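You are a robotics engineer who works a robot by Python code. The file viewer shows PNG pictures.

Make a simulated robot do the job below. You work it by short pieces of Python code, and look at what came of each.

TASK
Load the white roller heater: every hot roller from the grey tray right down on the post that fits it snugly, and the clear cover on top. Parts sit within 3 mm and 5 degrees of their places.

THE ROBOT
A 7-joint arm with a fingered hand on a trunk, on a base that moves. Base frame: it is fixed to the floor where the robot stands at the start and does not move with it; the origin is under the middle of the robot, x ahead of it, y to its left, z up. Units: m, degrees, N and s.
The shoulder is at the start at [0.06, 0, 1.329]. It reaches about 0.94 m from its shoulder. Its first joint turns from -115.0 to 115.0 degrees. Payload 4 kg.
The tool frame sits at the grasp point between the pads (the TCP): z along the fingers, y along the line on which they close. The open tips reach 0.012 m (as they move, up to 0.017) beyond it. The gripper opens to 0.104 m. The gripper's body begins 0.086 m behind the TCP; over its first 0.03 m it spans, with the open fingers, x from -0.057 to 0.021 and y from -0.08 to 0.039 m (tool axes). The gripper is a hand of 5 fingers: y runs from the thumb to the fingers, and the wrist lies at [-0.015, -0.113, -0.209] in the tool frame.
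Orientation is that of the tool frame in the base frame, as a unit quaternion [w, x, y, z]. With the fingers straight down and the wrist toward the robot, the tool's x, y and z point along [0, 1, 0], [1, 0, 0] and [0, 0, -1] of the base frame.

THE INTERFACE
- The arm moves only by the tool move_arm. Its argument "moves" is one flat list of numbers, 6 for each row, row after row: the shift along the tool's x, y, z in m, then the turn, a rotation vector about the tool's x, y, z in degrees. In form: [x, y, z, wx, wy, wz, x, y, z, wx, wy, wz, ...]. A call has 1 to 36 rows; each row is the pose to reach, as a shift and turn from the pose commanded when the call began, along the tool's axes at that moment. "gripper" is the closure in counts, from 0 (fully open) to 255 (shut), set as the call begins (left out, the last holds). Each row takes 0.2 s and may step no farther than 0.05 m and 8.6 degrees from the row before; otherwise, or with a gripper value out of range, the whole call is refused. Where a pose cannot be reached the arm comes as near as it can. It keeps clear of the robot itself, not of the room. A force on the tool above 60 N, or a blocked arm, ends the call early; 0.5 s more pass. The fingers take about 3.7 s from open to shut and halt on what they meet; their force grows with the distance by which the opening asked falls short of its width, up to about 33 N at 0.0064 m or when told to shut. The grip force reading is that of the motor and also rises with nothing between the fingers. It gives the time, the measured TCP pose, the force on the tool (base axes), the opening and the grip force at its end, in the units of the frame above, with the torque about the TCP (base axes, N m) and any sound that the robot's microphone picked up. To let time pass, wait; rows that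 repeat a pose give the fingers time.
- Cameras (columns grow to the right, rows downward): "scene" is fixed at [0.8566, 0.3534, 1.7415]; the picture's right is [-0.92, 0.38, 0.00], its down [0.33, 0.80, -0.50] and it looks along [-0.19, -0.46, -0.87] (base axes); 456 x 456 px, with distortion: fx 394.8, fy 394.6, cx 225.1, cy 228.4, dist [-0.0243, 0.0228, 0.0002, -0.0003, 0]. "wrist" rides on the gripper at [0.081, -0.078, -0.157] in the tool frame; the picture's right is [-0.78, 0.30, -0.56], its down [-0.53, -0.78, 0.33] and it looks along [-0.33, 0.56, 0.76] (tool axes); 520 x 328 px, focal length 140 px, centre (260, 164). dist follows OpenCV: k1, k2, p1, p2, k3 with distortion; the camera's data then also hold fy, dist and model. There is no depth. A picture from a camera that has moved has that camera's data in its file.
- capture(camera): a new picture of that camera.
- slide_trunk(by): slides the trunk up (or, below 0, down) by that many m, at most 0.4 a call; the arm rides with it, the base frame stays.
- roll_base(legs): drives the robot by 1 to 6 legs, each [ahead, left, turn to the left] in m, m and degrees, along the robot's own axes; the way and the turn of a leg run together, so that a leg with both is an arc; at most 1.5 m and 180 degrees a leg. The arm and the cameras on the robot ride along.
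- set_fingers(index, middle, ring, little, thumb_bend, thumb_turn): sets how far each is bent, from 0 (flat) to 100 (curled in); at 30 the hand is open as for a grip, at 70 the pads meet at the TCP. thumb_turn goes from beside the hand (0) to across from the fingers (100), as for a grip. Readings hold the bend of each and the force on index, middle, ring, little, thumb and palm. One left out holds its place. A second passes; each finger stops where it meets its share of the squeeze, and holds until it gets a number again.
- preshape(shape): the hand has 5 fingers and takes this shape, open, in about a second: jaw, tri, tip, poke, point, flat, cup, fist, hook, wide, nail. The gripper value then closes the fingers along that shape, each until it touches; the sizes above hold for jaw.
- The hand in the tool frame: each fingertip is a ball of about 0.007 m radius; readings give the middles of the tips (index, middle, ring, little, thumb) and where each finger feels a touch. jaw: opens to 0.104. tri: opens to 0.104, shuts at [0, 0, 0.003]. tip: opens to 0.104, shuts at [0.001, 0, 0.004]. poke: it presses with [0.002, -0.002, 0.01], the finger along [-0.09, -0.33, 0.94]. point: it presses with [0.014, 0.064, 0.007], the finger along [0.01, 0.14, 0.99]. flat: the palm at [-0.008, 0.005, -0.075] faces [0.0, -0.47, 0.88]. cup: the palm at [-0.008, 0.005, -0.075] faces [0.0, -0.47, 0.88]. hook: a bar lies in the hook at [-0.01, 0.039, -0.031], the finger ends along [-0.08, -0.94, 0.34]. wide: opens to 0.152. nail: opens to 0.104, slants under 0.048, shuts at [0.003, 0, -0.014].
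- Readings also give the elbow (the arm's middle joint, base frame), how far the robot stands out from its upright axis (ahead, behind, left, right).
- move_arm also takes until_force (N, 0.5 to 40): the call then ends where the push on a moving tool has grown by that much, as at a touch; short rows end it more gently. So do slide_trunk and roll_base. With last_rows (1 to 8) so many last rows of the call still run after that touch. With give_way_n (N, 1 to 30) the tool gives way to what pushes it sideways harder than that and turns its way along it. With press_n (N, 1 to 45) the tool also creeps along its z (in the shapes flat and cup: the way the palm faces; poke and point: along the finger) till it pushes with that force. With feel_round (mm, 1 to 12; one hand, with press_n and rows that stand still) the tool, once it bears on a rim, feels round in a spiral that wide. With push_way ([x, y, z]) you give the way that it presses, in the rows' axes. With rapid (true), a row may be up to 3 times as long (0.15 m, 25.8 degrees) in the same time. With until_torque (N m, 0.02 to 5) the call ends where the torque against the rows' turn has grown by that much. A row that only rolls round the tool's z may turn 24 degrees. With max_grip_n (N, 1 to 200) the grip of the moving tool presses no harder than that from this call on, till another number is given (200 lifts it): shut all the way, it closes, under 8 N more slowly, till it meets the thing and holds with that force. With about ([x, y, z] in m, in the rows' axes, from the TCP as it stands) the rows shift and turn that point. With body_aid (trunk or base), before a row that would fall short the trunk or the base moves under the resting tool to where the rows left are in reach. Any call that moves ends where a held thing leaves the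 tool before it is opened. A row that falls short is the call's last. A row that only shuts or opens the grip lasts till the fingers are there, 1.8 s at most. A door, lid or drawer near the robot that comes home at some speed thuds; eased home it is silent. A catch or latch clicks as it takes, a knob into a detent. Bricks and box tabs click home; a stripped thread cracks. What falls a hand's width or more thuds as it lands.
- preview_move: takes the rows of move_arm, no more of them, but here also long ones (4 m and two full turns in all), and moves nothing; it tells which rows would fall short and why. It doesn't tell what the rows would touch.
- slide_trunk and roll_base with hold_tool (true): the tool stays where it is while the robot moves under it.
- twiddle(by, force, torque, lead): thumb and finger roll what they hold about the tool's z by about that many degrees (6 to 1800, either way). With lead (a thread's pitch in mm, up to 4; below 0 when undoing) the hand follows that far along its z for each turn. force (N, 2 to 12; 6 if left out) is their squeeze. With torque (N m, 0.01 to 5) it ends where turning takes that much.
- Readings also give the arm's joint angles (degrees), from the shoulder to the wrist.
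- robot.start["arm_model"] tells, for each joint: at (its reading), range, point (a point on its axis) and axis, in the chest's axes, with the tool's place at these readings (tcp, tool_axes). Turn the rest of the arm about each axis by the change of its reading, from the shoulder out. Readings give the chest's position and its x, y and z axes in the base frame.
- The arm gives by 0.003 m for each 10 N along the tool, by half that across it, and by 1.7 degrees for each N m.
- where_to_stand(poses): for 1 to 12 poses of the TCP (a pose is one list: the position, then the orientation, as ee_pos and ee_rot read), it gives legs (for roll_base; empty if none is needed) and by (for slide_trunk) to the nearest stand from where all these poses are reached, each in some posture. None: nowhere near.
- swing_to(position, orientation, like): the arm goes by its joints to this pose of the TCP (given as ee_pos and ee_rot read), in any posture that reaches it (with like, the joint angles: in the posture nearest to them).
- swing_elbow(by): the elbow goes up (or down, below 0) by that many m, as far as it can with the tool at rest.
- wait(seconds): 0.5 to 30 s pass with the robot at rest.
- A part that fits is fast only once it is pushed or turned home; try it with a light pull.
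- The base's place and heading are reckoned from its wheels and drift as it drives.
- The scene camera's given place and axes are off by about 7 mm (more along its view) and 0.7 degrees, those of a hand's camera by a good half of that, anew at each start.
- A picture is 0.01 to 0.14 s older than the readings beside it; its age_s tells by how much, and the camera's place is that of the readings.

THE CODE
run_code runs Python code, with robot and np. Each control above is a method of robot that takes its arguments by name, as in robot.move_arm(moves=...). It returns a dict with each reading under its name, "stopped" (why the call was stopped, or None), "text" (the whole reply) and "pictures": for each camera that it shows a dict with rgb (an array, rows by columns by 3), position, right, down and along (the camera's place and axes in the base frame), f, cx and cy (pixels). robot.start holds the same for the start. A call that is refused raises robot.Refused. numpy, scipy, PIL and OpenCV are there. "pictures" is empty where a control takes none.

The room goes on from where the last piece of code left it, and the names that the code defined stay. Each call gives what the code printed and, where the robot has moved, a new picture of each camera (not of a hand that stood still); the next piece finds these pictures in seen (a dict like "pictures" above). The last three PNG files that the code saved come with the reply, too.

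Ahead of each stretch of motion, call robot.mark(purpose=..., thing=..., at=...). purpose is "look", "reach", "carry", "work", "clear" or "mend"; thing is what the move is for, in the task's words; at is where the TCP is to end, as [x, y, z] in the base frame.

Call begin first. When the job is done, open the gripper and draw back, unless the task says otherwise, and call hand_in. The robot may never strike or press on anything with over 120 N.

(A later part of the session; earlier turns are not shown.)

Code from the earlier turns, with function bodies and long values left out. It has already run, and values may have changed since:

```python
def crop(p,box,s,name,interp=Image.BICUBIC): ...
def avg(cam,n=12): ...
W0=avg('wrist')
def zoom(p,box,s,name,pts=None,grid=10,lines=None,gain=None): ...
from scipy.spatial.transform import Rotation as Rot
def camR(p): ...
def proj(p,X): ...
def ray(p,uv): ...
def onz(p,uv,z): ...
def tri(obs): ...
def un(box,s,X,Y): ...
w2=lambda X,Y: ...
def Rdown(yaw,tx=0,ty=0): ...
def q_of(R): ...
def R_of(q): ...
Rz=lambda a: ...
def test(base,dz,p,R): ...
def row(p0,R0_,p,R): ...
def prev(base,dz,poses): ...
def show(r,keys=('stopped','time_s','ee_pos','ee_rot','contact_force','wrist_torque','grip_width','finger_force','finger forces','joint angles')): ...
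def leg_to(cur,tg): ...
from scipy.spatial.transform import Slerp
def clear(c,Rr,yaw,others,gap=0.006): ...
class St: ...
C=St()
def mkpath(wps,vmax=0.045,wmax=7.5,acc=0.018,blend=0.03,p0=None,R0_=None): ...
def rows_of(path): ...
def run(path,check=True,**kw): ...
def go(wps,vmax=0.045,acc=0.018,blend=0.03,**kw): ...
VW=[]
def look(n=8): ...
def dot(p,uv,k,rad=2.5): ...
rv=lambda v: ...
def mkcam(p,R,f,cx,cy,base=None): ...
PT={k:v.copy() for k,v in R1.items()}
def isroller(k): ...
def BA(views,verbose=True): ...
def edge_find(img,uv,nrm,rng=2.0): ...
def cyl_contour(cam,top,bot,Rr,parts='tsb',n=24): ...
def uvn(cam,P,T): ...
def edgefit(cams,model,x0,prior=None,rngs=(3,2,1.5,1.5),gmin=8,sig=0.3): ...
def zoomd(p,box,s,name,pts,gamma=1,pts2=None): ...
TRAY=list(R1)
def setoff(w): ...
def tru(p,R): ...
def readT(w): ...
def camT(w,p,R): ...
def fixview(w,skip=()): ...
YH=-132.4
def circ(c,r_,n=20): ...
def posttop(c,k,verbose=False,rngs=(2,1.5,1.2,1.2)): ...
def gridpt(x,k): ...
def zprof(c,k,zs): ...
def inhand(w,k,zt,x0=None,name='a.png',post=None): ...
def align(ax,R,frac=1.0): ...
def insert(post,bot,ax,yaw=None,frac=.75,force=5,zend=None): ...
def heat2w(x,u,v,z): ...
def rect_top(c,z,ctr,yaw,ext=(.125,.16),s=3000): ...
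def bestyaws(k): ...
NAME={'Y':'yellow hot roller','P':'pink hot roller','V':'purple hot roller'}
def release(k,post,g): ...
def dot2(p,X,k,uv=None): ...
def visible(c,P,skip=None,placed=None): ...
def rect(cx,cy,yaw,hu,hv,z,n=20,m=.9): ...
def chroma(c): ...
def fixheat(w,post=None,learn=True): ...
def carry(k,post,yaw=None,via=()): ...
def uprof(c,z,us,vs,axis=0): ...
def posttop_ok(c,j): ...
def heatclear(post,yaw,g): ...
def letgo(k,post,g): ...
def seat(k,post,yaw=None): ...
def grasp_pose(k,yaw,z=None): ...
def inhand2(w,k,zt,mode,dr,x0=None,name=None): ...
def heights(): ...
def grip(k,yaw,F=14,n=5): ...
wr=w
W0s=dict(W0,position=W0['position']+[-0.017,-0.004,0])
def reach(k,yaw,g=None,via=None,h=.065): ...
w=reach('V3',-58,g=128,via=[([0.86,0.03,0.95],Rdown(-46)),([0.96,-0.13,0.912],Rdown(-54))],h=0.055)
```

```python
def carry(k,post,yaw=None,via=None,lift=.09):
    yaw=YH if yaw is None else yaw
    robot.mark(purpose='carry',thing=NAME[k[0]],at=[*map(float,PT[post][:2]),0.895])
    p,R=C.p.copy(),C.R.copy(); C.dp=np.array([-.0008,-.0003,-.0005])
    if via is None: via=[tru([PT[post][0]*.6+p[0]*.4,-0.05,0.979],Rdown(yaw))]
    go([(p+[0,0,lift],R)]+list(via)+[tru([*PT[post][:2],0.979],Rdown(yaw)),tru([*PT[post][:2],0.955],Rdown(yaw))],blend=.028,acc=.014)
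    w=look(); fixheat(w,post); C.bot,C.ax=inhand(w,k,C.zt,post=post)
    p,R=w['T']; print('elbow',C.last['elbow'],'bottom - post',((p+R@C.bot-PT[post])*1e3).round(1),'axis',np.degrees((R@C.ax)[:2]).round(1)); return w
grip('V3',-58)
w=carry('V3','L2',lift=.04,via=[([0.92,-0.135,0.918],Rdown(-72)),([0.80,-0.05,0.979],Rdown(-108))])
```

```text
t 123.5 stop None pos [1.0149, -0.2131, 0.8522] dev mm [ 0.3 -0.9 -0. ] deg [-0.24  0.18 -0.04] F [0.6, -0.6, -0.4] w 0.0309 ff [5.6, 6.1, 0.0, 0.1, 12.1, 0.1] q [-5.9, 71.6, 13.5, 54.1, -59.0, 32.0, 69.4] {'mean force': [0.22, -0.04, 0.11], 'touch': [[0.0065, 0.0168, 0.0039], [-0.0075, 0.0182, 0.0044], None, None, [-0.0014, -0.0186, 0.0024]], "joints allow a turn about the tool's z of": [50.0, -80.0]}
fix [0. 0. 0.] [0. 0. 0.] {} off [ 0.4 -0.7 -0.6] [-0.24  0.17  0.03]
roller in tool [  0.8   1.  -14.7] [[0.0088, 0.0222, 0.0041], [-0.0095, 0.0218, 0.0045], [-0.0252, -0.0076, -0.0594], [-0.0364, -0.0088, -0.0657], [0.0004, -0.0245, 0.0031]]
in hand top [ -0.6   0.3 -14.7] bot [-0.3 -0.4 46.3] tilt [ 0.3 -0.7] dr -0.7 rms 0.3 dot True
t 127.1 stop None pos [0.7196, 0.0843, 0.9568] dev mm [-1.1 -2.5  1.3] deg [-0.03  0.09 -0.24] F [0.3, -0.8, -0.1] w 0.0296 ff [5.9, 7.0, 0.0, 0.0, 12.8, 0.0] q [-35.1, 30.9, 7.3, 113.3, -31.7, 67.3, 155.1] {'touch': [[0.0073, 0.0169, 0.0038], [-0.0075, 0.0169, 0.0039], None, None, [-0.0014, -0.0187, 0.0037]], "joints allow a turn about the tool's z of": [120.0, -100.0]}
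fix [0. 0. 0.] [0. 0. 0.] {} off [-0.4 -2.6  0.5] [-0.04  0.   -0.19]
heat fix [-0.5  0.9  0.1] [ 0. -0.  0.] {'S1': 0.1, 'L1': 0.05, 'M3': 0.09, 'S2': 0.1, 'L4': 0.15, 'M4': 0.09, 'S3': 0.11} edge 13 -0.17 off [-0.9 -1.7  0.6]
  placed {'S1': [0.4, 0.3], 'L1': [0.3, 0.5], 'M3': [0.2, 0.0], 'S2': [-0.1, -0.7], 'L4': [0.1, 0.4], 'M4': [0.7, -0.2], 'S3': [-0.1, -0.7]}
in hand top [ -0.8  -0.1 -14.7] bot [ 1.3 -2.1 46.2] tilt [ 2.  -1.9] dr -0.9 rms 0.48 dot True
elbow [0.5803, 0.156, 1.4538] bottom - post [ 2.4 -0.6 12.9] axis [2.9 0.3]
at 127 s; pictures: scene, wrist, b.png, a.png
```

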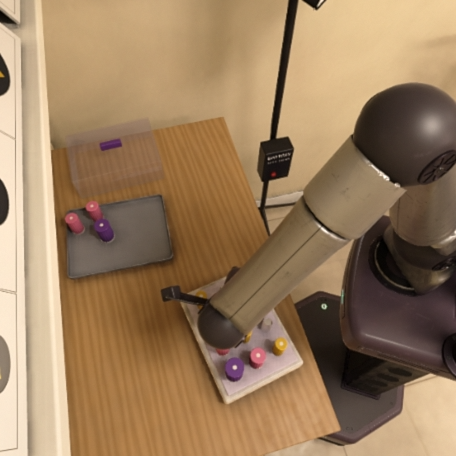

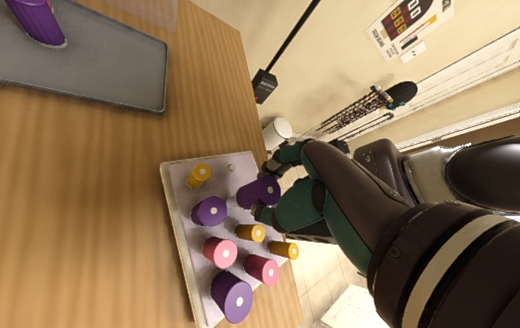

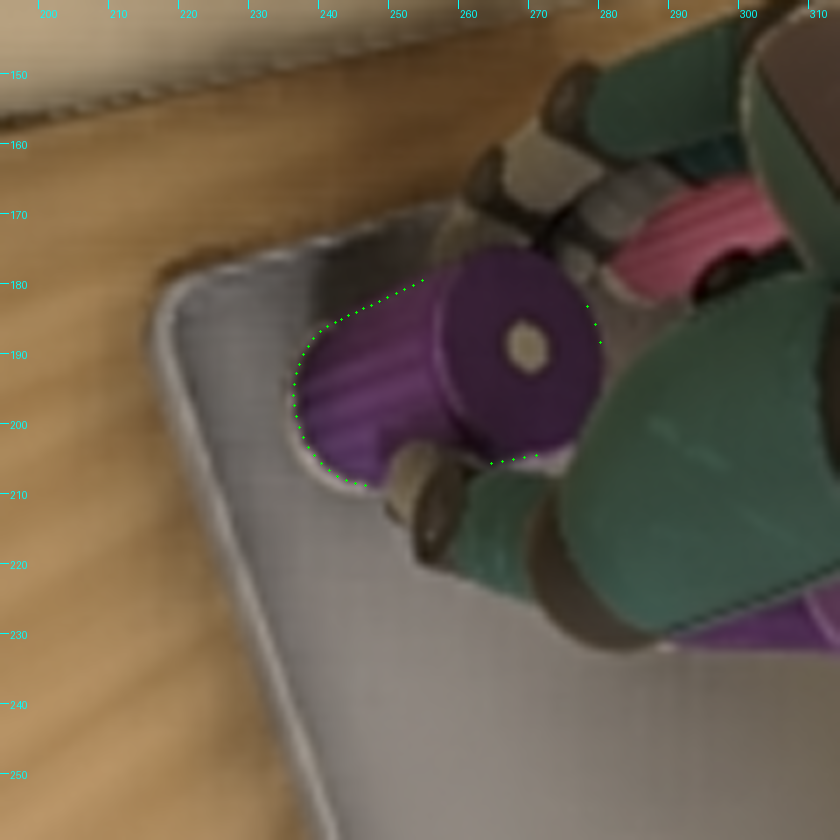

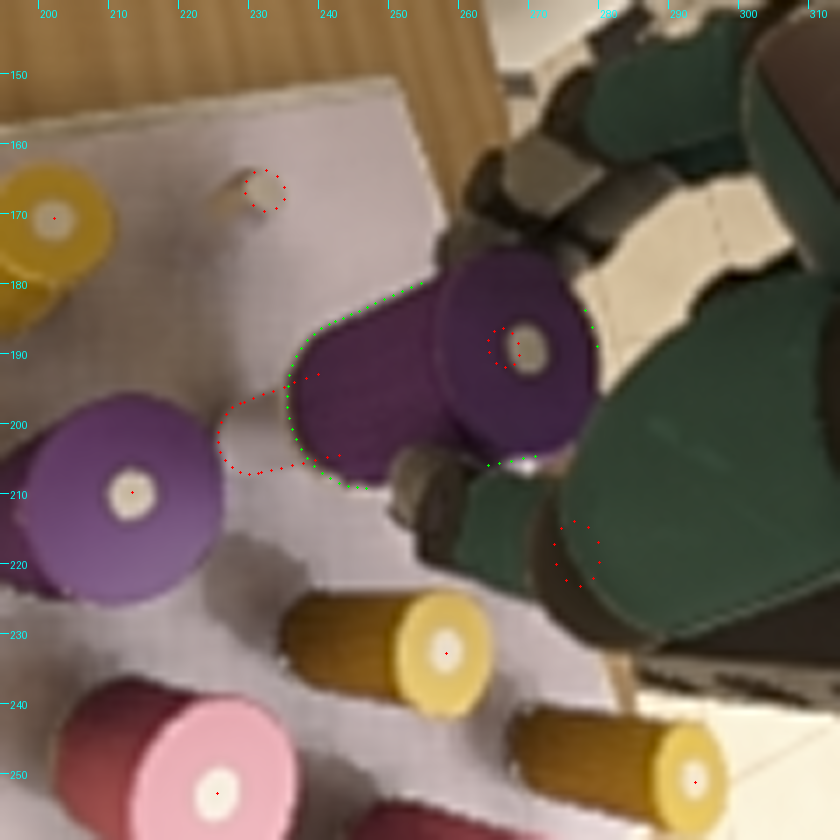

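```python
def blend_fit(k):
    w=VW[-1]; a=inhand2(w,k,C.zt,'g',-.0004); b=inhand2(VW[-2],k,C.zt,'g',-.0005)
    top=a[0]-a[1]*.061; topb=b[0]-b[1]*.061; bb=b[0]+(top-topb)
    f=.7 if np.linalg.norm(a[0]-bb)<.0025 else 1
    C.bot=f*a[0]+(1-f)*bb; C.ax=(C.bot-top)/np.linalg.norm(C.bot-top); print('use',C.bot*1e3,np.degrees(C.ax[:2]))
blend_fit('V3')
zb=seat('V3','L2')
for k in TRAY: bestyaws(k)
```

```text
g top [ -0.7  -0.1 -14.7] bot [ 0.6 -2.  46.2] tilt [ 1.3 -1.8] rms 0.71
g top [ -0.6   0.3 -14.7] bot [-0.5 -0.2 46.3] tilt [ 0.1 -0.5] rms 0.3
use [ 0.2505 -1.5813 46.2292] [ 0.9349 -1.4153]
t 131.3 stop stopped in row 17: the force on the tool changed by as much as was asked; the commanded pose now lies on the row's line, as far along as the tool got pos [0.7201, 0.0861, 0.8956] dev mm [-0.7 -1.4  2.1] deg [0.16 0.05 0.12] F [-1.8, -3.6, 0.2] w 0.0301 ff [8.0, 8.4, 0.0, 0.0, 12.4, 0.0] q [-36.3, 41.1, 6.5, 111.7, -34.8, 61.9, 159.7] {'touch': [[0.0068, 0.0177, 0.0039], [-0.0064, 0.0172, 0.0039], None, None, [-0.0018, -0.0188, 0.0033]], "joints allow a turn about the tool's z of": [120.0, -110.0], 'stopped in row 17': "the force on the tool changed by as much as was asked; the commanded pose now lies on the row's line, as far along as the tool got"}
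bottom z 0.8494
fix [0. 0. 0.] [0. 0. 0.] {} off [ 0.8 -0.1 -0.3] [0.12 0.1  0.14]
heat fix [-0.3  0.2 -0.1] [0.   0.01 0.01] {'S1': 0.13, 'M3': 0.03, 'M4': 0.04, 'S3': 0.05} edge 13 0.08 off [ 0.5  0.1 -0.4]
  placed {'S1': [0.2, 0.3], 'M3': [0.1, -0.0], 'M4': [0.6, -0.1], 'S3': [0.1, -0.6]}
dot on seated plane [0.6 0.3]
bottom z 0.849
P1 {-150: -3, -140: -1, -130: 3, -120: 9, -110: 16, -100: 23, -90: 28, -80: 33, -70: 28, -60: 23, -50: 19, -40: 18, -30: 18, -20: 11, -10: 5, 0: 0}
V1 {-150: 31, -140: 24, -130: 16, -120: 9, -110: 4, -100: 0, -90: 0, -80: 1, -70: 0, -60: 1, -50: 6, -40: 13, -30: 17, -20: 17, -10: 20, 0: 25}
P2 {-150: 0, -140: 5, -130: 11, -120: 15, -110: 9, -100: 4, -90: 1, -80: 1, -70: 3, -60: 7, -50: 12, -40: 15, -30: 9, -20: 2, -10: -1, 0: -4}
at 131 s; pictures: scene, wrist, a.png
```

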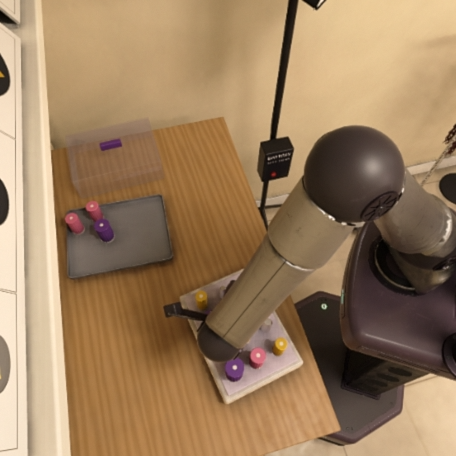

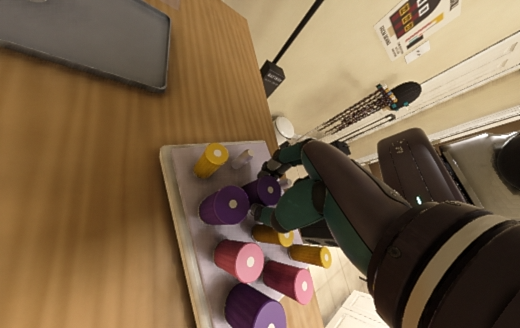

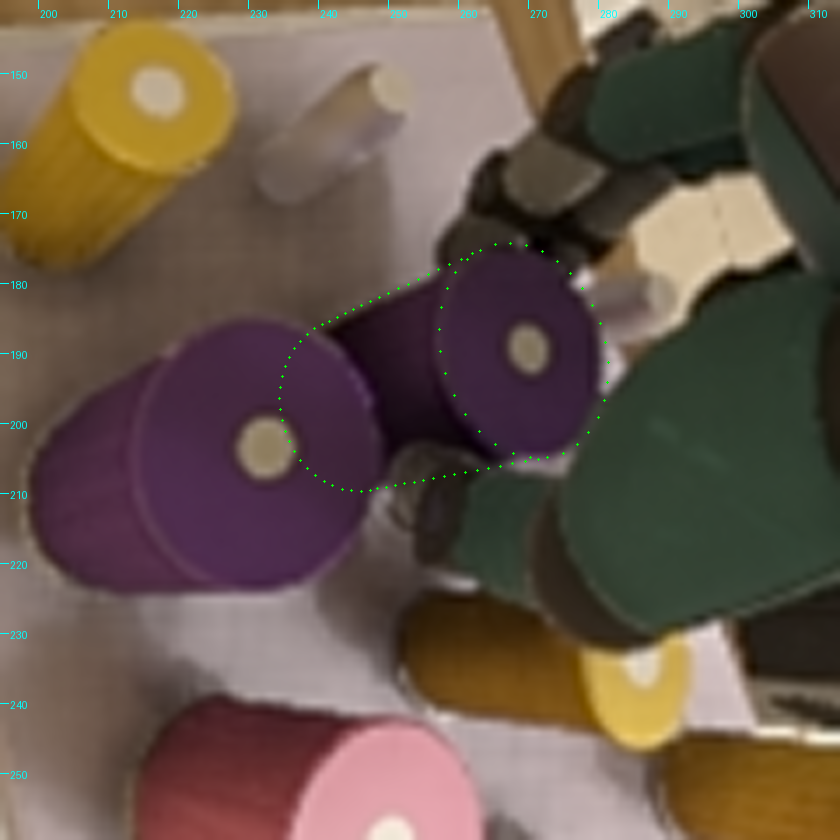

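```python
letgo('V3','L2',136)
w=reach('V1',-42,g=126)
zoomd(w,(195,140,315,260),7,'a.png',None,.8)
```

```text
t 133.1 stop None pos [0.7217, 0.0857, 0.896] dev mm [ 1.6 -0.4 -0.6] deg [ 0.01 -0.02  0.12] F [-0.4, -0.1, -0.1] w 0.0487 ff [0.1, 0.0, 0.0, 0.0, 0.0, 0.0] q [-36.3, 41.0, 6.6, 111.6, -34.7, 61.9, 159.7] {'mean force': [0.01, -0.08, -0.1], "joints allow a turn about the tool's z of": [120.0, -110.0]}
fix [0. 0. 0.] [0. 0. 0.] {} off [ 1.9  0.1 -1. ] [0.02 0.08 0.17]
heat fix [-0.4  0.8  0.3] [0.01 0.   0.  ] {'S1': 0.15, 'M3': 0.12, 'M4': 0.07, 'S3': 0.07} edge 11 -0.09 off [ 1.6  0.9 -0.7]
  placed {'S1': [0.2, 0.3], 'L2': [0.6, 0.1], 'M3': [0.2, -0.0], 'M4': [0.6, -0.1], 'S3': [0.2, -0.7]}
t 137.2 stop None pos [0.9374, -0.2627, 0.8556] dev mm [ 0.8 -0.4 -0.7] deg [-0.02  0.18  0.33] F [-0.7, 0.4, -0.4] w 0.0523 ff [0.0, 0.1, 0.1, 0.0, 0.0, 0.0] q [12.1, 66.9, 23.2, 67.3, -62.4, 18.3, 47.1] {"joints allow a turn about the tool's z of": [90.0, -80.0]}
fix [0.6 0.  0.7] [-0.01 -0.01  0.01] {'P1': 0.1, 'V1': 0.03} off [ 1.7 -0.4 -0.5] [-0.04  0.17  0.29]
elbow [0.5952, -0.0839, 1.2886] roller in tool [ -0.8  -0.6 -10.6]
at 137 s; pictures: scene, wrist, a.png
```

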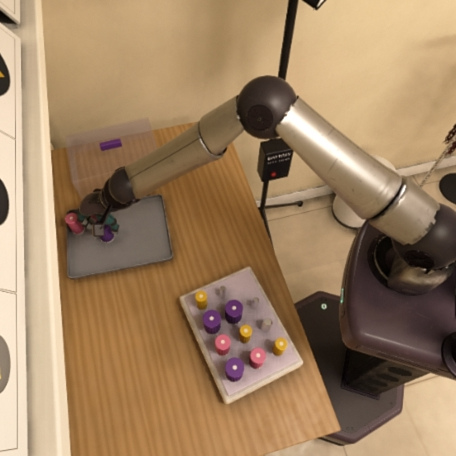

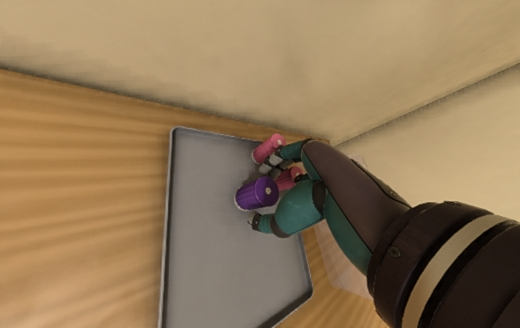

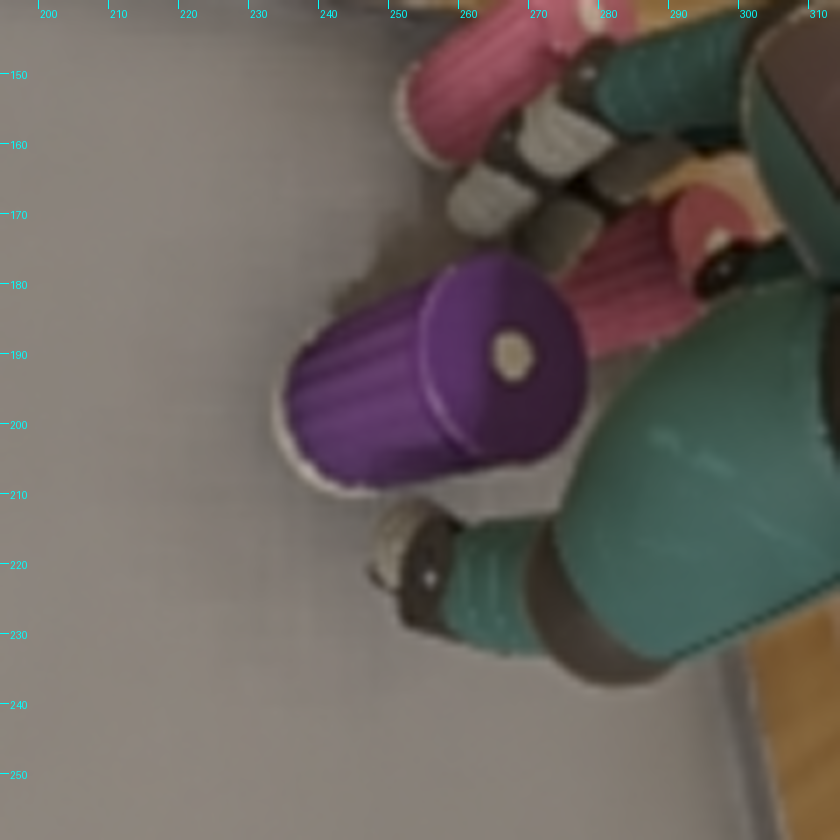

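```python
grip('V1',-42)
via=[([0.85,-0.16,0.93],Rdown(-68)),([0.74,-0.04,0.979],Rdown(-105))]
print(robot.preview_move(moves=rows_of(mkpath([(C.p+[0,0,.04],C.R)]+via+[([*PT['L3'][:2],.979],Rdown(-130)),([*PT['L3'][:2],.893],Rdown(-130))])))['text'])
w=carry('V1','L3',yaw=-130,lift=.04,via=via)
```

```text
t 139.3 stop None pos [0.9369, -0.2628, 0.8527] dev mm [ 1.4 -0.5  0.1] deg [-0.09  0.27  0.35] F [0.5, 0.2, -0.5] w 0.0294 ff [4.4, 5.1, 0.0, 0.0, 9.5, 0.0] q [11.8, 67.1, 22.5, 67.4, -62.6, 17.8, 47.7] {'mean force': [0.06, -0.03, 0.03], 'touch': [[0.0068, 0.0162, 0.0043], [-0.0081, 0.015, 0.0048], None, None, [-0.0019, -0.0217, 0.003]], "joints allow a turn about the tool's z of": [90.0, -80.0]}
fix [ 0.3 -0.4 -0.1] [0.   0.01 0.01] {'P1': 0.13, 'P2': 0.18} off [ 1.9 -0.6 -0.6] [-0.11  0.28  0.35]
roller in tool [ -0.1  -0.  -14.4] [[0.0088, 0.0201, 0.0039], [-0.0096, 0.021, 0.004], [-0.0245, -0.0082, -0.0631], [-0.0357, -0.0086, -0.0675], [0.0001, -0.0263, 0.0026]]
in hand top [ -0.3  -1.7 -14.4] bot [ 0.1 -1.8 46.6] tilt [ 0.4 -0.1] dr -0.7 rms 0.36 dot True
every row is in reach
fingertips at the last pose, as now bent (base frame): [[0.659, 0.12, 0.889], [0.645, 0.131, 0.889], [0.652, 0.163, 0.956], [0.643, 0.17, 0.961], [0.682, 0.161, 0.89]]
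t 143.9 stop None pos [0.6673, 0.1427, 0.9561] dev mm [2.7 2.  0.6] deg [0.11 0.21 0.21] F [0.1, -0.3, -1.0] w 0.0302 ff [4.9, 5.1, 0.0, 0.0, 9.8, 0.1] q [-44.4, 25.8, 8.3, 122.8, -27.6, 65.4, 161.6] {'touch': [[0.0074, 0.0158, 0.0048], [-0.007, 0.0161, 0.0035], None, None, [-0.0019, -0.0217, 0.0034]], "joints allow a turn about the tool's z of": [120.0, -90.0]}
fix [0. 0. 0.] [0. 0. 0.] {} off [3.1 1.8 0.7] [0.17 0.21 0.26]
heat fix [-0.1  0.6 -0.3] [ 0.    0.03 -0.01] {'S1': 0.17, 'L1': 0.22, 'L2': 0.13, 'M3': 0.15, 'S2': 0.12, 'L4': 0.04, 'M4': 0.05, 'S3': 0.05} edge 16 0.63 off [3.  2.4 0.4]
  placed {'S1': [0.1, 0.5], 'L1': [0.0, 0.4], 'L2': [0.5, 0.3], 'M3': [0.0, -0.1], 'S2': [-0.2, -0.7], 'L4': [0.1, 0.4], 'M4': [0.6, -0.1], 'S3': [-0.0, -0.7]}
in hand top [ -0.5  -1.7 -14.4] bot [ 0.8 -2.4 46.6] tilt [ 1.2 -0.7] dr -0.8 rms 0.5 dot True
elbow [0.55, 0.1846, 1.4649] bottom - post [ 6.   4.2 12.3] axis [1.4 0. ]
at 144 s; pictures: scene, wrist, b.png, a.png
```

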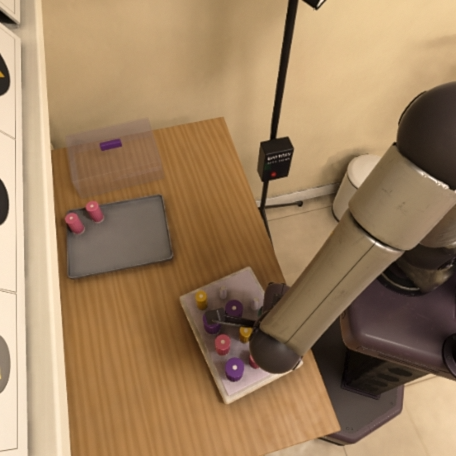

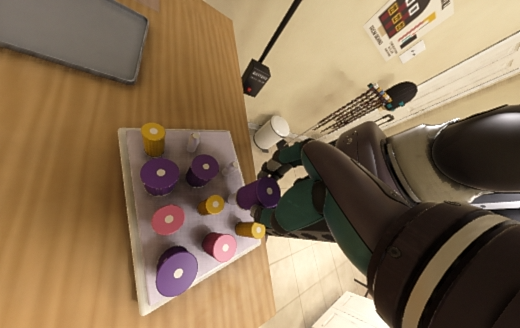

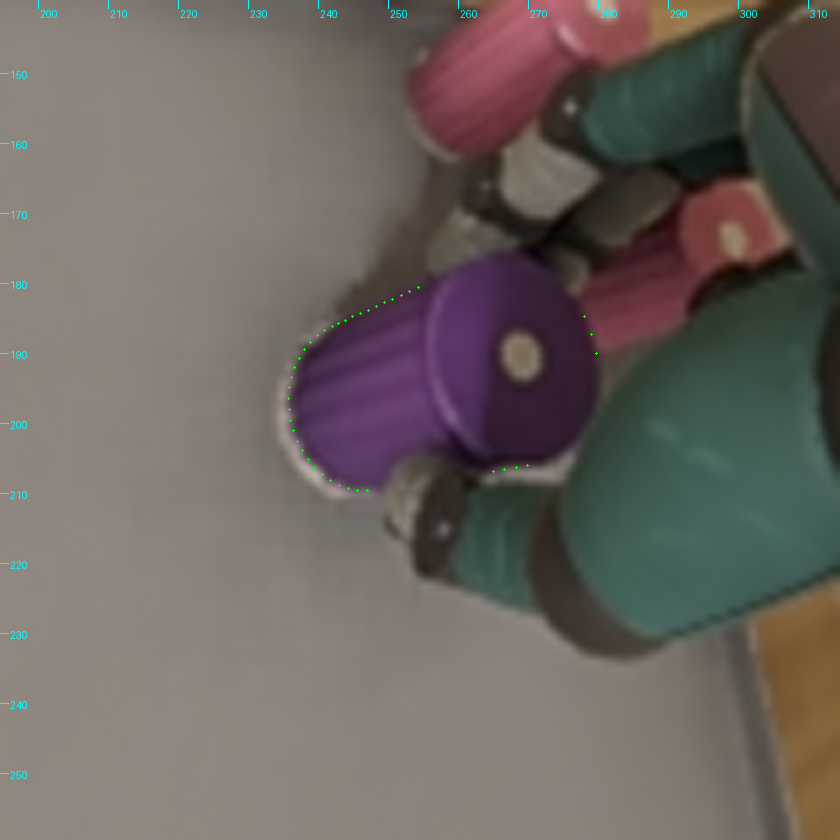

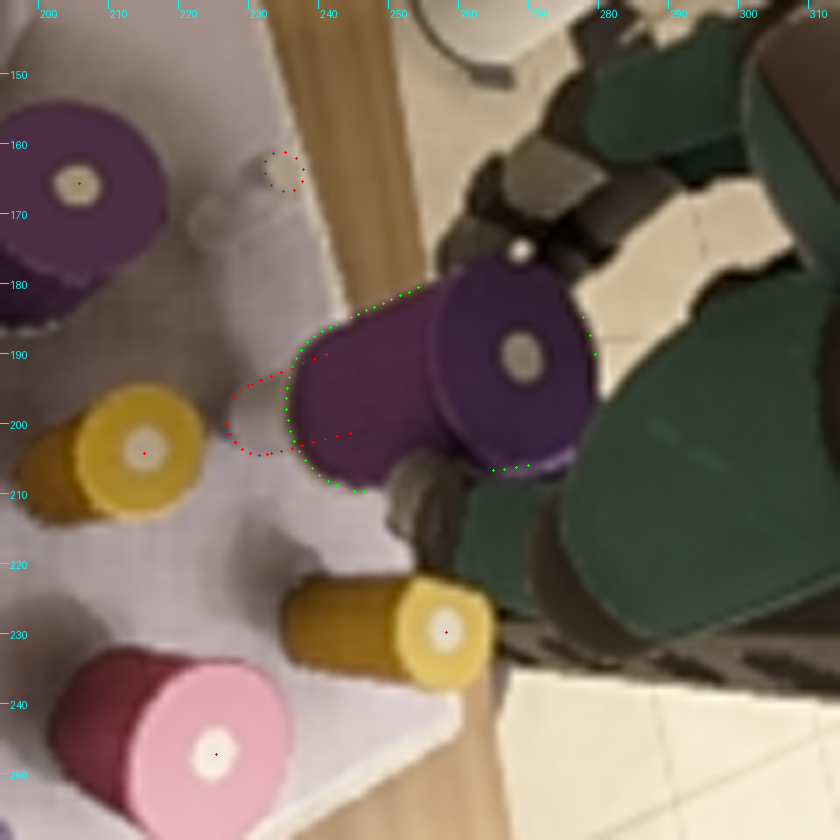

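```python
blend_fit('V1')
def near(post,yaw):
    R=align(C.ax,Rdown(yaw),.75); t=tru(PT[post]+[0,0,.007]-R@C.bot,R)
    run([((C.p+2*t[0])/3,t[1]),t]); w=look(); fixheat(w,post); p,R=w['T']; e=p+R@C.bot-PT[post]; print('bottom - post',(e*1e3).round(1)); return e
e=near('L3',-130)
assert np.linalg.norm(e[:2])<0.003
zb=seat('V1','L3',yaw=-130)
for k in TRAY: bestyaws(k)
```

```text
g top [ -0.5  -1.7 -14.4] bot [ 0.2 -2.3 46.6] tilt [ 0.6 -0.5] rms 0.6
g top [ -0.3  -1.7 -14.4] bot [-0.1 -1.6 46.6] tilt [0.2 0.1] rms 0.37
use [ 0.0557 -2.0698 46.6164] [ 0.4823 -0.3106]
t 144.7 stop None pos [0.6619, 0.1374, 0.9495] dev mm [ 2.1  0.9 -0.7] deg [-0.2  -0.07  0.11] F [0.5, 0.3, -0.4] w 0.0302 ff [4.9, 5.1, 0.0, 0.0, 9.7, 0.0] q [-44.3, 26.4, 7.8, 123.8, -28.5, 64.2, 162.3] {'touch': [[0.0064, 0.0158, 0.0048], [-0.0078, 0.016, 0.0044], None, None, [-0.002, -0.0206, 0.0025]], "joints allow a turn about the tool's z of": [130.0, -90.0]}
fix [0. 0. 0.] [0. 0. 0.] {} off [ 2.4  0.8 -0.8] [-0.13 -0.02  0.18]
heat fix [-0.3  0.4  0.3] [ 0.    0.03 -0.01] {'S1': 0.23, 'L1': 0.18, 'L2': 0.12, 'M3': 0.15, 'S2': 0.12, 'L4': 0.08, 'M4': 0.12, 'S3': 0.11} edge 17 0.59 off [ 2.1  1.2 -0.6]
  placed {'S1': [0.1, 0.6], 'L1': [0.1, 0.5], 'L2': [0.4, 0.3], 'M3': [0.0, -0.1], 'S2': [-0.3, -0.5], 'L4': [0.1, 0.3], 'M4': [0.6, -0.2], 'S3': [0.2, -0.7]}
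bottom - post [-0.7 -1.4  6. ]
t 148.7 stop None pos [0.6628, 0.1383, 0.8956] dev mm [2.  0.7 1.3] deg [-0.2   0.2   0.03] F [2.8, -0.9, 2.6] w 0.0293 ff [5.9, 6.4, 0.0, 0.0, 13.1, 0.0] q [-51.6, 36.0, -0.3, 123.0, -27.3, 55.0, 163.2] {'touch': [[0.007, 0.0162, 0.0044], [-0.0081, 0.0157, 0.0032], None, None, [-0.0007, -0.0214, 0.0028]], "joints allow a turn about the tool's z of": [130.0, -70.0]}
bottom z 0.849
fix [0. 0. 0.] [0. 0. 0.] {} off [2.2 1.  0.9] [-0.15  0.28  0.13]
heat fix [-1.1  0.3  0. ] [ 0.   -0.04  0.  ] {'M2': 0.25, 'S1': 0.07, 'L1': 0.07, 'L2': 0.17, 'M3': 0.09, 'L4': 0.32, 'M4': 0.1} edge 10 -0.84 off [1.1 1.2 1. ]
  placed {'S1': [0.3, 0.5], 'L1': [0.2, 0.4], 'L2': [0.7, 0.3], 'M3': [0.1, -0.0], 'L4': [0.2, 0.4], 'M4': [0.6, -0.2]}
dot on seated plane [-0.4 -0.1]
bottom z 0.8487
P1 {-150: -3, -140: -1, -130: 3, -120: 9, -110: 16, -100: 23, -90: 28, -80: 34, -70: 39, -60: 37, -50: 31, -40: 24, -30: 18, -20: 11, -10: 5, 0: 0}
P2 {-150: 0, -140: 5, -130: 11, -120: 18, -110: 25, -100: 31, -90: 37, -80: 39, -70: 34, -60: 28, -50: 22, -40: 15, -30: 9, -20: 2, -10: -1, 0: -4}
at 149 s; pictures: scene, wrist, a.png
```

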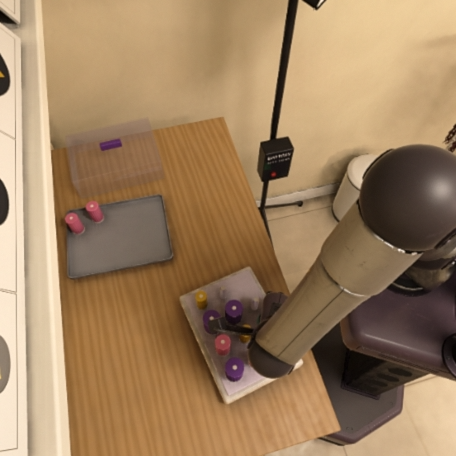

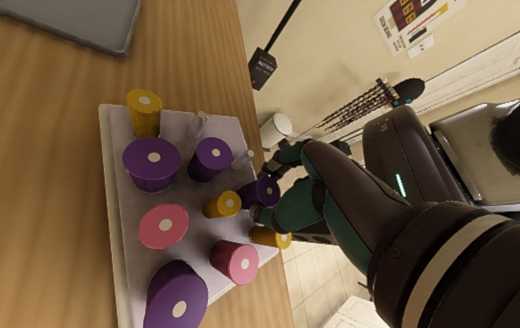

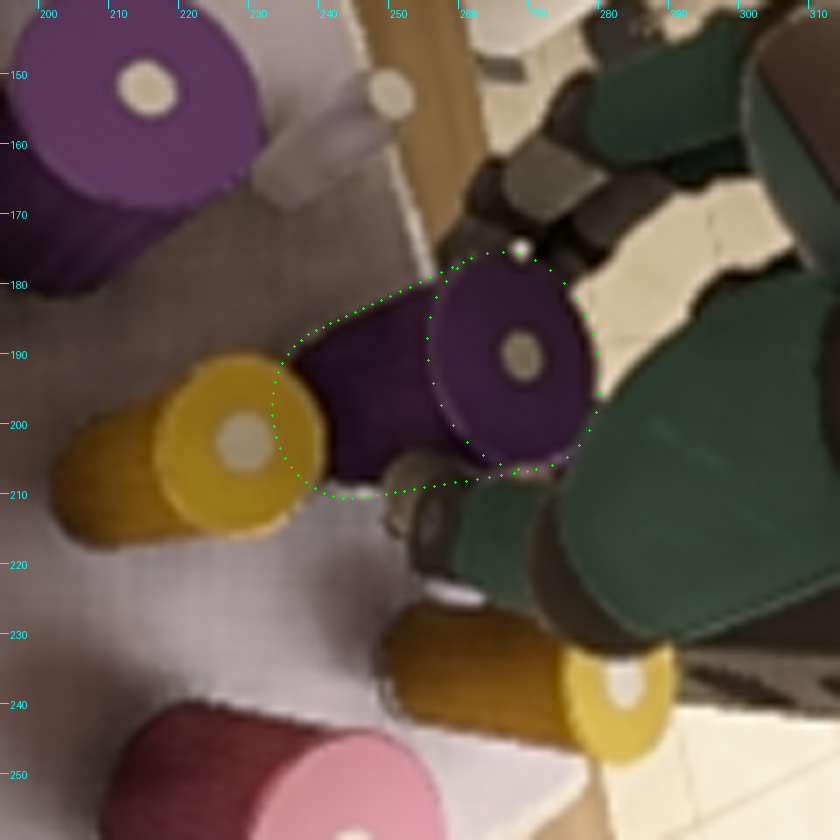

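```python
letgo('V1','L3',138)
w=reach('P2',-82,h=.055)
q=w['T'][1].T@(PT['P2']-w['T'][0]); assert np.linalg.norm(q[:2])<0.0045 and 'P2' in w['obs']
wP2=w
grip('P2',-82)
w=carry('P2','M2',yaw=-128,lift=.04,via=[([0.86,-0.21,0.925],Rdown(-96)),([0.74,-0.06,0.979],Rdown(-115))])
```

```text
t 150.9 stop None pos [0.6629, 0.138, 0.8954] dev mm [2.1 0.4 0.1] deg [-0.27  0.35  0.03] F [-0.2, 0.2, 0.2] w 0.0479 ff [0.1, 0.1, 0.1, 0.1, 0.0, 0.0] q [-51.5, 36.1, -0.4, 123.0, -27.4, 55.0, 163.2] {'mean force': [-0.1, -0.23, -0.03], "joints allow a turn about the tool's z of": [130.0, -90.0]}
fix [0. 0. 0.] [0. 0. 0.] {} off [ 2.2  0.6 -0.2] [-0.2   0.37  0.12]
heat fix [-1.   0.3 -0.1] [ 0.01 -0.05 -0.  ] {'M1': 0.25, 'M2': 0.2, 'S1': 0.19, 'L1': 0.1, 'L2': 0.1, 'M3': 0.15, 'L4': 0.23, 'M4': 0.07} edge 9 -0.95 off [ 1.2  0.9 -0.3]
  placed {'S1': [0.4, 0.6], 'L1': [0.3, 0.5], 'L2': [0.7, 0.3], 'M3': [0.2, -0.0], 'L3': [-0.2, -0.1], 'L4': [0.2, 0.4], 'M4': [0.6, -0.1]}
t 155.2 stop None pos [0.9473, -0.3301, 0.8559] dev mm [ 1.5 -0.6 -0.4] deg [-0.08  0.33  0.03] F [-0.5, 0.1, 0.5] w 0.0479 ff [0.1, 0.0, 0.0, 0.0, 0.0, 0.0] q [-2.7, 76.3, 1.9, 41.9, -42.3, 41.5, 71.6] {"joints allow a turn about the tool's z of": [30.0, -90.0]}
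fix [ 0.7 -0.7  0. ] [ 0.   -0.   -0.01] {'P1': 0.03, 'P2': 0.02} off [ 2.6 -1.2 -1. ] [-0.08  0.37  0.04]
elbow [0.6676, -0.0376, 1.2329] roller in tool [ -1.9  -0.6 -11.1]
t 156.7 stop None pos [0.9446, -0.3281, 0.8517] dev mm [ 0.7  0.7 -1.3] deg [-0.06  0.14 -0.05] F [0.1, 0.2, -0.5] w 0.025 ff [2.7, 4.9, 0.0, 0.1, 7.6, 0.1] q [-2.9, 75.7, 1.2, 43.8, -42.7, 40.0, 73.0] {'mean force': [-0.1, 0.0, -0.11], 'touch': [[0.0072, 0.0127, 0.0038], [-0.0085, 0.0117, 0.0042], None, None, [-0.0006, -0.0163, 0.0033]], "joints allow a turn about the tool's z of": [30.0, -90.0]}
fix [ 1.1 -0.6  0.2] [ 0.   -0.   -0.01] {'P1': 0.04} off [ 1.7  0.1 -0.7] [-0.09  0.14 -0.  ]
roller in tool [  0.5   1.7 -14. ] [[0.0089, 0.0169, 0.0041], [-0.0092, 0.0165, 0.0033], [-0.0252, -0.0069, -0.0564], [-0.0363, -0.0082, -0.064], [-0.0003, -0.022, 0.003]]
in hand top [ -1.   -1.1 -14. ] bot [ 0.3 -1.3 47. ] tilt [ 1.2 -0.3] dr -0.2 rms 0.41 dot True
t 160.5 stop None pos [0.6695, 0.0843, 0.956] dev mm [ 2.7 -0.4  0.5] deg [-0.06 -0.11  0.08] F [0.0, 0.3, -0.7] w 0.0228 ff [3.2, 6.1, 0.0, 0.0, 9.1, 0.1] q [-45.5, 24.8, -3.7, 124.4, -30.7, 59.8, 151.8] {'touch': [[0.0069, 0.011, 0.0042], [-0.0073, 0.0132, 0.0039], None, None, [-0.0012, -0.0177, 0.0034]], "joints allow a turn about the tool's z of": [130.0, -80.0]}
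fix [0. 0. 0.] [0. 0. 0.] {} off [ 2.9 -0.3  0.3] [-0.04 -0.05  0.1 ]
heat fix [-0.6  0.1  0.1] [ 0.   -0.   -0.02] {'S1': 0.19, 'L1': 0.1, 'L2': 0.03, 'M3': 0.09, 'S2': 0.03, 'L3': 0.06, 'M4': 0.06, 'S3': 0.1} edge 11 -0.14 off [ 2.3 -0.2  0.4]
  placed {'S1': [0.5, 0.5], 'L1': [0.3, 0.4], 'L2': [0.6, 0.3], 'M3': [0.1, 0.1], 'S2': [-0.1, -0.5], 'L3': [-0.3, -0.0], 'M4': [0.5, -0.1], 'S3': [0.0, -0.8]}
in hand top [ -0.9  -1.2 -14. ] bot [ 1.7 -2.3 47. ] tilt [ 2.4 -1. ] dr -0.4 rms 0.44 dot True
elbow [0.5435, 0.1866, 1.4631] bottom - post [ 6.   0.9 11.9] axis [ 2.8 -0.6]
at 161 s; pictures: scene, wrist, b.png, a.png
```

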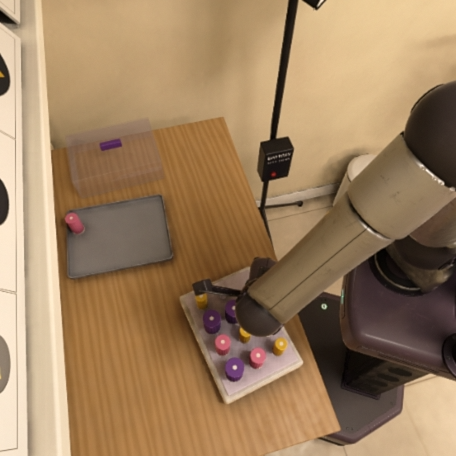

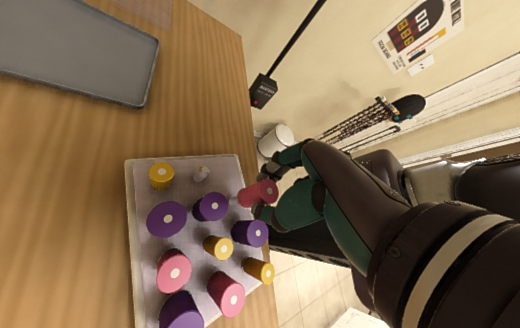

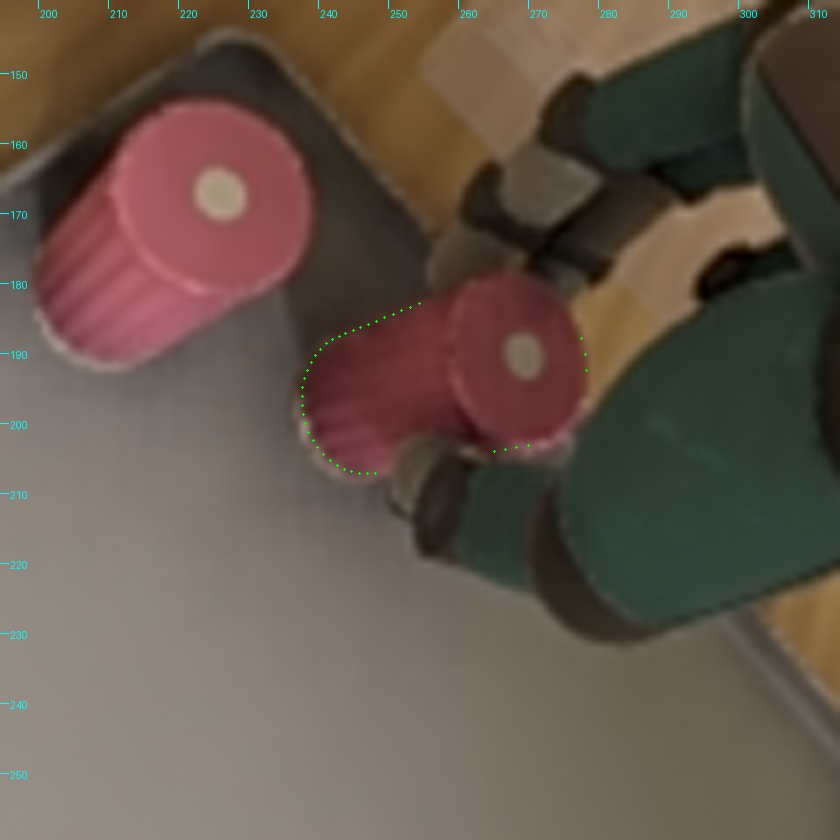

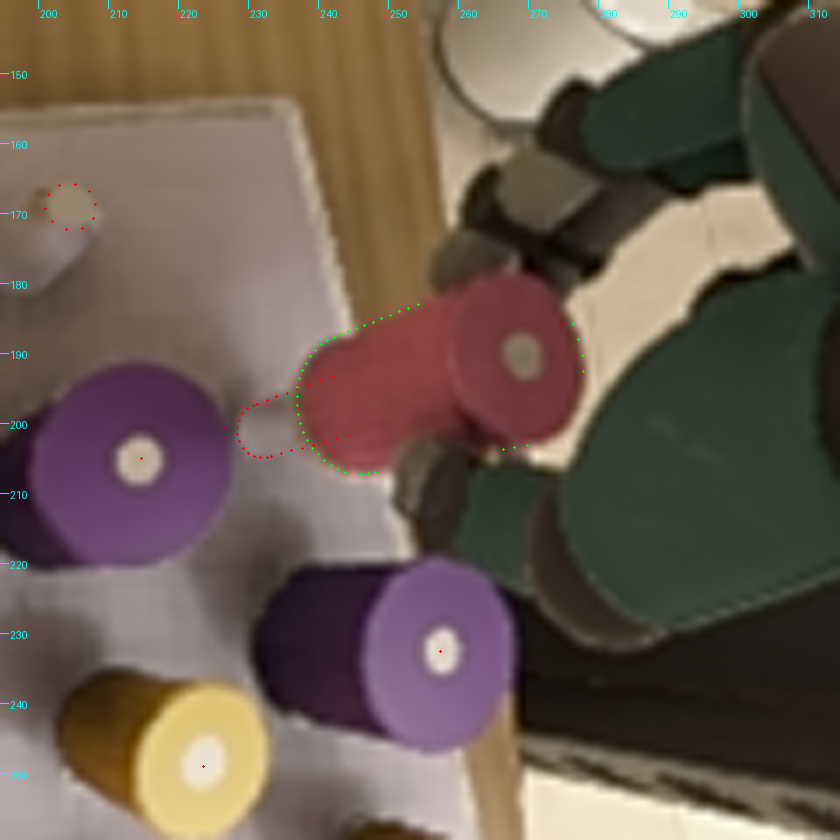

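```python
blend_fit('P2'); C.dp[:2]=.7*C.dp[:2]+.3*np.array([.0015,.0005])
zb=seat('P2','M2',yaw=-128)
```

```text
g top [ -0.9  -1.2 -14. ] bot [ 1.8 -2.3 47. ] tilt [ 2.5 -1.1] rms 0.44
g top [ -1.  -1. -14.] bot [ 0.4 -1.7 47. ] tilt [ 1.3 -0.7] rms 0.41
use [ 1.3954 -2.2179 46.9822] [ 2.1217 -0.9438]
t 164.3 stop None pos [0.6644, 0.0831, 0.8956] dev mm [ 1.3 -0.   1.2] deg [0.1  0.25 0.13] F [0.7, -1.8, 3.1] w 0.0221 ff [5.5, 9.5, 0.0, 0.0, 13.8, 0.0] q [-45.9, 36.2, -4.6, 123.3, -32.0, 52.2, 155.3] {'touch': [[0.0068, 0.0123, 0.0039], [-0.0083, 0.0132, 0.0043], None, None, [0.0002, -0.0172, 0.0027]], "joints allow a turn about the tool's z of": [130.0, -100.0]}
bottom z 0.8486
fix [0. 0. 0.] [0. 0. 0.] {} off [1.6 0.1 0.9] [0.06 0.28 0.11]
heat fix [-0.2  0.6 -0.2] [0.   0.   0.01] {'M1': 0.11, 'S1': 0.03, 'L1': 0.1, 'M3': 0.07, 'S2': 0.02, 'S3': 0.05} edge 4 -0.06 off [1.5 0.6 0.7]
  placed {'S1': [0.3, 0.5], 'L1': [0.2, 0.4], 'M3': [0.1, 0.0], 'S2': [-0.1, -0.5], 'S3': [0.1, -0.7]}
dot on seated plane [-0.1  0.4]
bottom z 0.8481
at 164 s; pictures: scene, wrist, a.png
```

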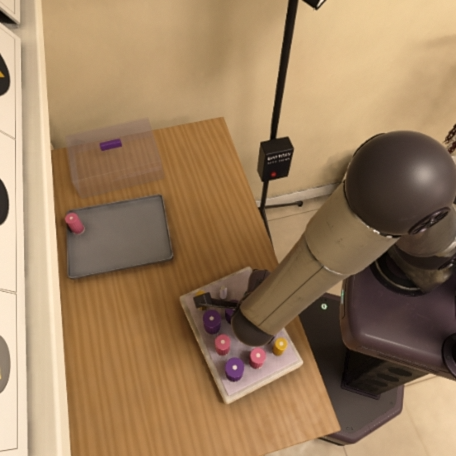

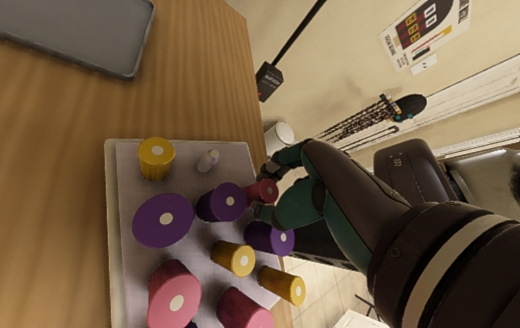

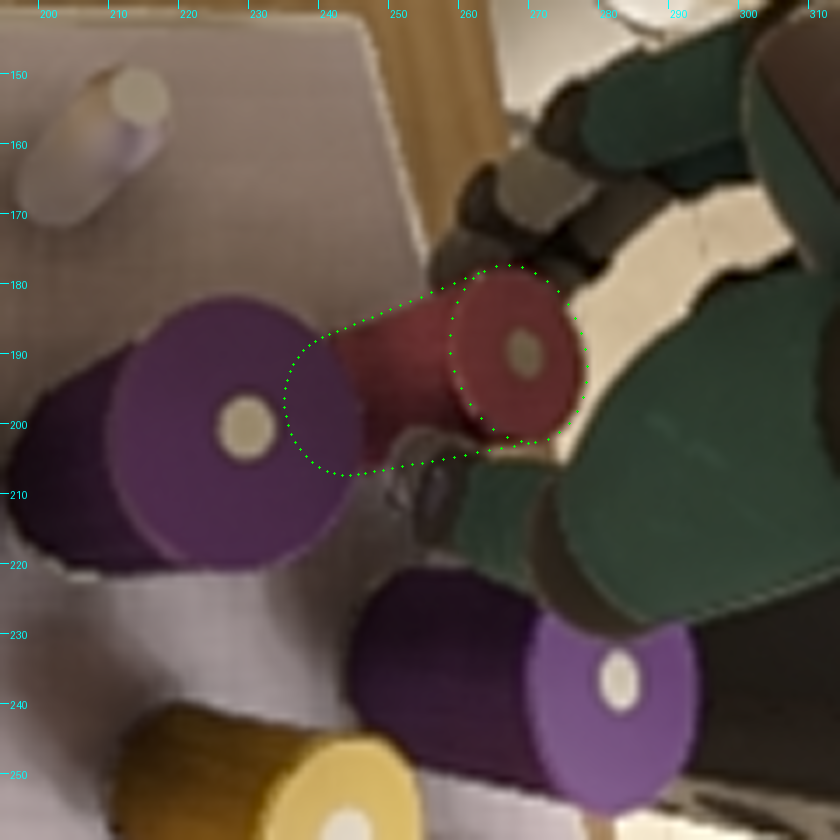

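```python
print(heatclear('M2',-128,140))
letgo('P2','M2',140)
print({y:float(round(1e3*heatclear('M1',y,140),1)) for y in (-150,-140,-135,-132,-125,-110,-90,-70,-60,-50,-42,-35)})
w=reach('P1',-58,via=[([0.78,-0.06,0.95],Rdown(-100)),([0.93,-0.235,0.915],Rdown(-68))],h=0.053)
wP1=w
q=w['T'][1].T@(PT['P1']-w['T'][0]); assert np.linalg.norm(q[:2])<0.0045 and 'P1' in w['obs']
grip('P1',-58)
w=carry('P1','M1',yaw=-135,lift=.04,via=[([0.90,-0.21,0.918],Rdown(-76)),([0.78,-0.07,0.975],Rdown(-116))])
```

```text
0.008268813548668983
t 165.4 stop None pos [0.6642, 0.0829, 0.8951] dev mm [ 1.1 -0.2 -0.3] deg [0.21 0.21 0.12] F [-0.7, 0.3, -0.9] w 0.0461 ff [0.0, 0.0, 0.1, 0.1, 0.0, 0.0] q [-45.8, 36.2, -4.7, 123.3, -32.0, 52.0, 155.2] {'mean force': [-0.09, -0.49, 0.67], "joints allow a turn about the tool's z of": [130.0, -100.0]}
fix [0. 0. 0.] [0. 0. 0.] {} off [ 1.5 -0.1 -0.6] [0.15 0.26 0.12]
heat fix [-0.1  0.6 -0.3] [0.   0.01 0.  ] {'M1': 0.13, 'S1': 0.05, 'L1': 0.05, 'M3': 0.06, 'S2': 0.05, 'S3': 0.02} edge 5 0.15 off [ 1.4  0.4 -0.9]
  placed {'S1': [0.3, 0.5], 'L1': [0.2, 0.5], 'M2': [-0.2, 0.2], 'M3': [0.1, 0.0], 'S2': [-0.1, -0.6], 'S3': [0.1, -0.7]}
{-150: 5.6, -140: 11.9, -135: 12.1, -132: 10.9, -125: 6.3, -110: -2.7, -90: -9.7, -70: -5.0, -60: 0.5, -50: 6.7, -42: 7.1, -35: 2.7}
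t 169.6 stop None pos [1.0049, -0.3126, 0.8556] dev mm [ 0.9  1.6 -0.7] deg [-0.04  0.1   0.06] F [0.7, 0.0, 0.0] w 0.0469 ff [0.0, 0.0, 0.0, 0.1, 0.0, 0.1] q [1.1, 80.0, 16.5, 35.3, -45.9, 35.1, 45.4] {"joints allow a turn about the tool's z of": [30.0, -50.0]}
fix [ 0.9 -0.8  0.3] [0. 0. 0.] {'P1': 0.05} off [ 1.8  0.5 -0.1] [-0.1   0.18  0.12]
elbow [0.6564, -0.0559, 1.2094] roller in tool [ -1.7   0.5 -10.2]
t 172.0 stop None pos [1.0039, -0.3135, 0.8526] dev mm [1.1 1.5 0.3] deg [-0.4  -0.03  0.06] F [-0.1, 0.1, -0.3] w 0.0244 ff [6.3, 6.5, 0.0, 0.1, 12.4, 0.0] q [1.2, 80.1, 16.2, 35.6, -45.9, 34.7, 45.7] {'mean force': [-0.04, -0.13, -0.08], 'touch': [[0.0083, 0.0138, 0.004], [-0.007, 0.0127, 0.004], None, None, [0.0005, -0.0158, 0.0035]], "joints allow a turn about the tool's z of": [30.0, -50.0]}
fix [0. 0. 0.] [0. 0. 0.] {} off [1.2 1.5 0.4] [-0.41 -0.    0.12]
roller in tool [ -0.2   1.7 -13.7] [[0.0094, 0.0176, 0.0035], [-0.0091, 0.0173, 0.0043], [-0.0252, -0.0066, -0.064], [-0.0359, -0.0066, -0.0689], [-0.0008, -0.0213, 0.0035]]
in hand top [ -0.6   0.2 -13.7] bot [ 0.4 -0.5 47.3] tilt [ 0.9 -0.6] dr -0.1 rms 0.45 dot True
t 175.8 stop None pos [0.7242, 0.0312, 0.955] dev mm [ 1.3  0.4 -0.5] deg [0.1  0.03 0.2 ] F [0.5, -0.1, -0.4] w 0.0239 ff [6.5, 6.3, 0.0, 0.0, 12.2, 0.0] q [-37.3, 32.1, -5.2, 110.9, -28.8, 64.1, 145.5] {'touch': [[0.0075, 0.0147, 0.0036], [-0.0075, 0.0129, 0.0043], None, None, [0.0018, -0.0156, 0.0029]], "joints allow a turn about the tool's z of": [120.0, -90.0]}
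fix [0. 0. 0.] [0. 0. 0.] {} off [ 1.8  0.7 -0.3] [0.11 0.09 0.19]
heat fix [-1.   0.4  0.2] [ 0.   -0.    0.01] {'S1': 0.05, 'L1': 0.03, 'L2': 0.11, 'M3': 0.13, 'S2': 0.13, 'L3': 0.04, 'M4': 0.1, 'S3': 0.13} edge 12 -0.13 off [ 0.9  1.1 -0.1]
  placed {'S1': [0.3, 0.4], 'L1': [0.2, 0.4], 'L2': [0.7, 0.1], 'M3': [0.3, -0.1], 'S2': [-0.0, -0.7], 'L3': [-0.4, -0.1], 'M4': [0.7, -0.1], 'S3': [-0.0, -0.5]}
in hand top [ -0.5  -0.1 -13.7] bot [ 0.6 -1.  47.3] tilt [ 1.  -0.8] dr -0.3 rms 0.53 dot True
elbow [0.5843, 0.1616, 1.4447] bottom - post [ 2.7  2.1 11. ] axis [1.2 0.4]
at 176 s; pictures: scene, wrist, b.png, a.png
```

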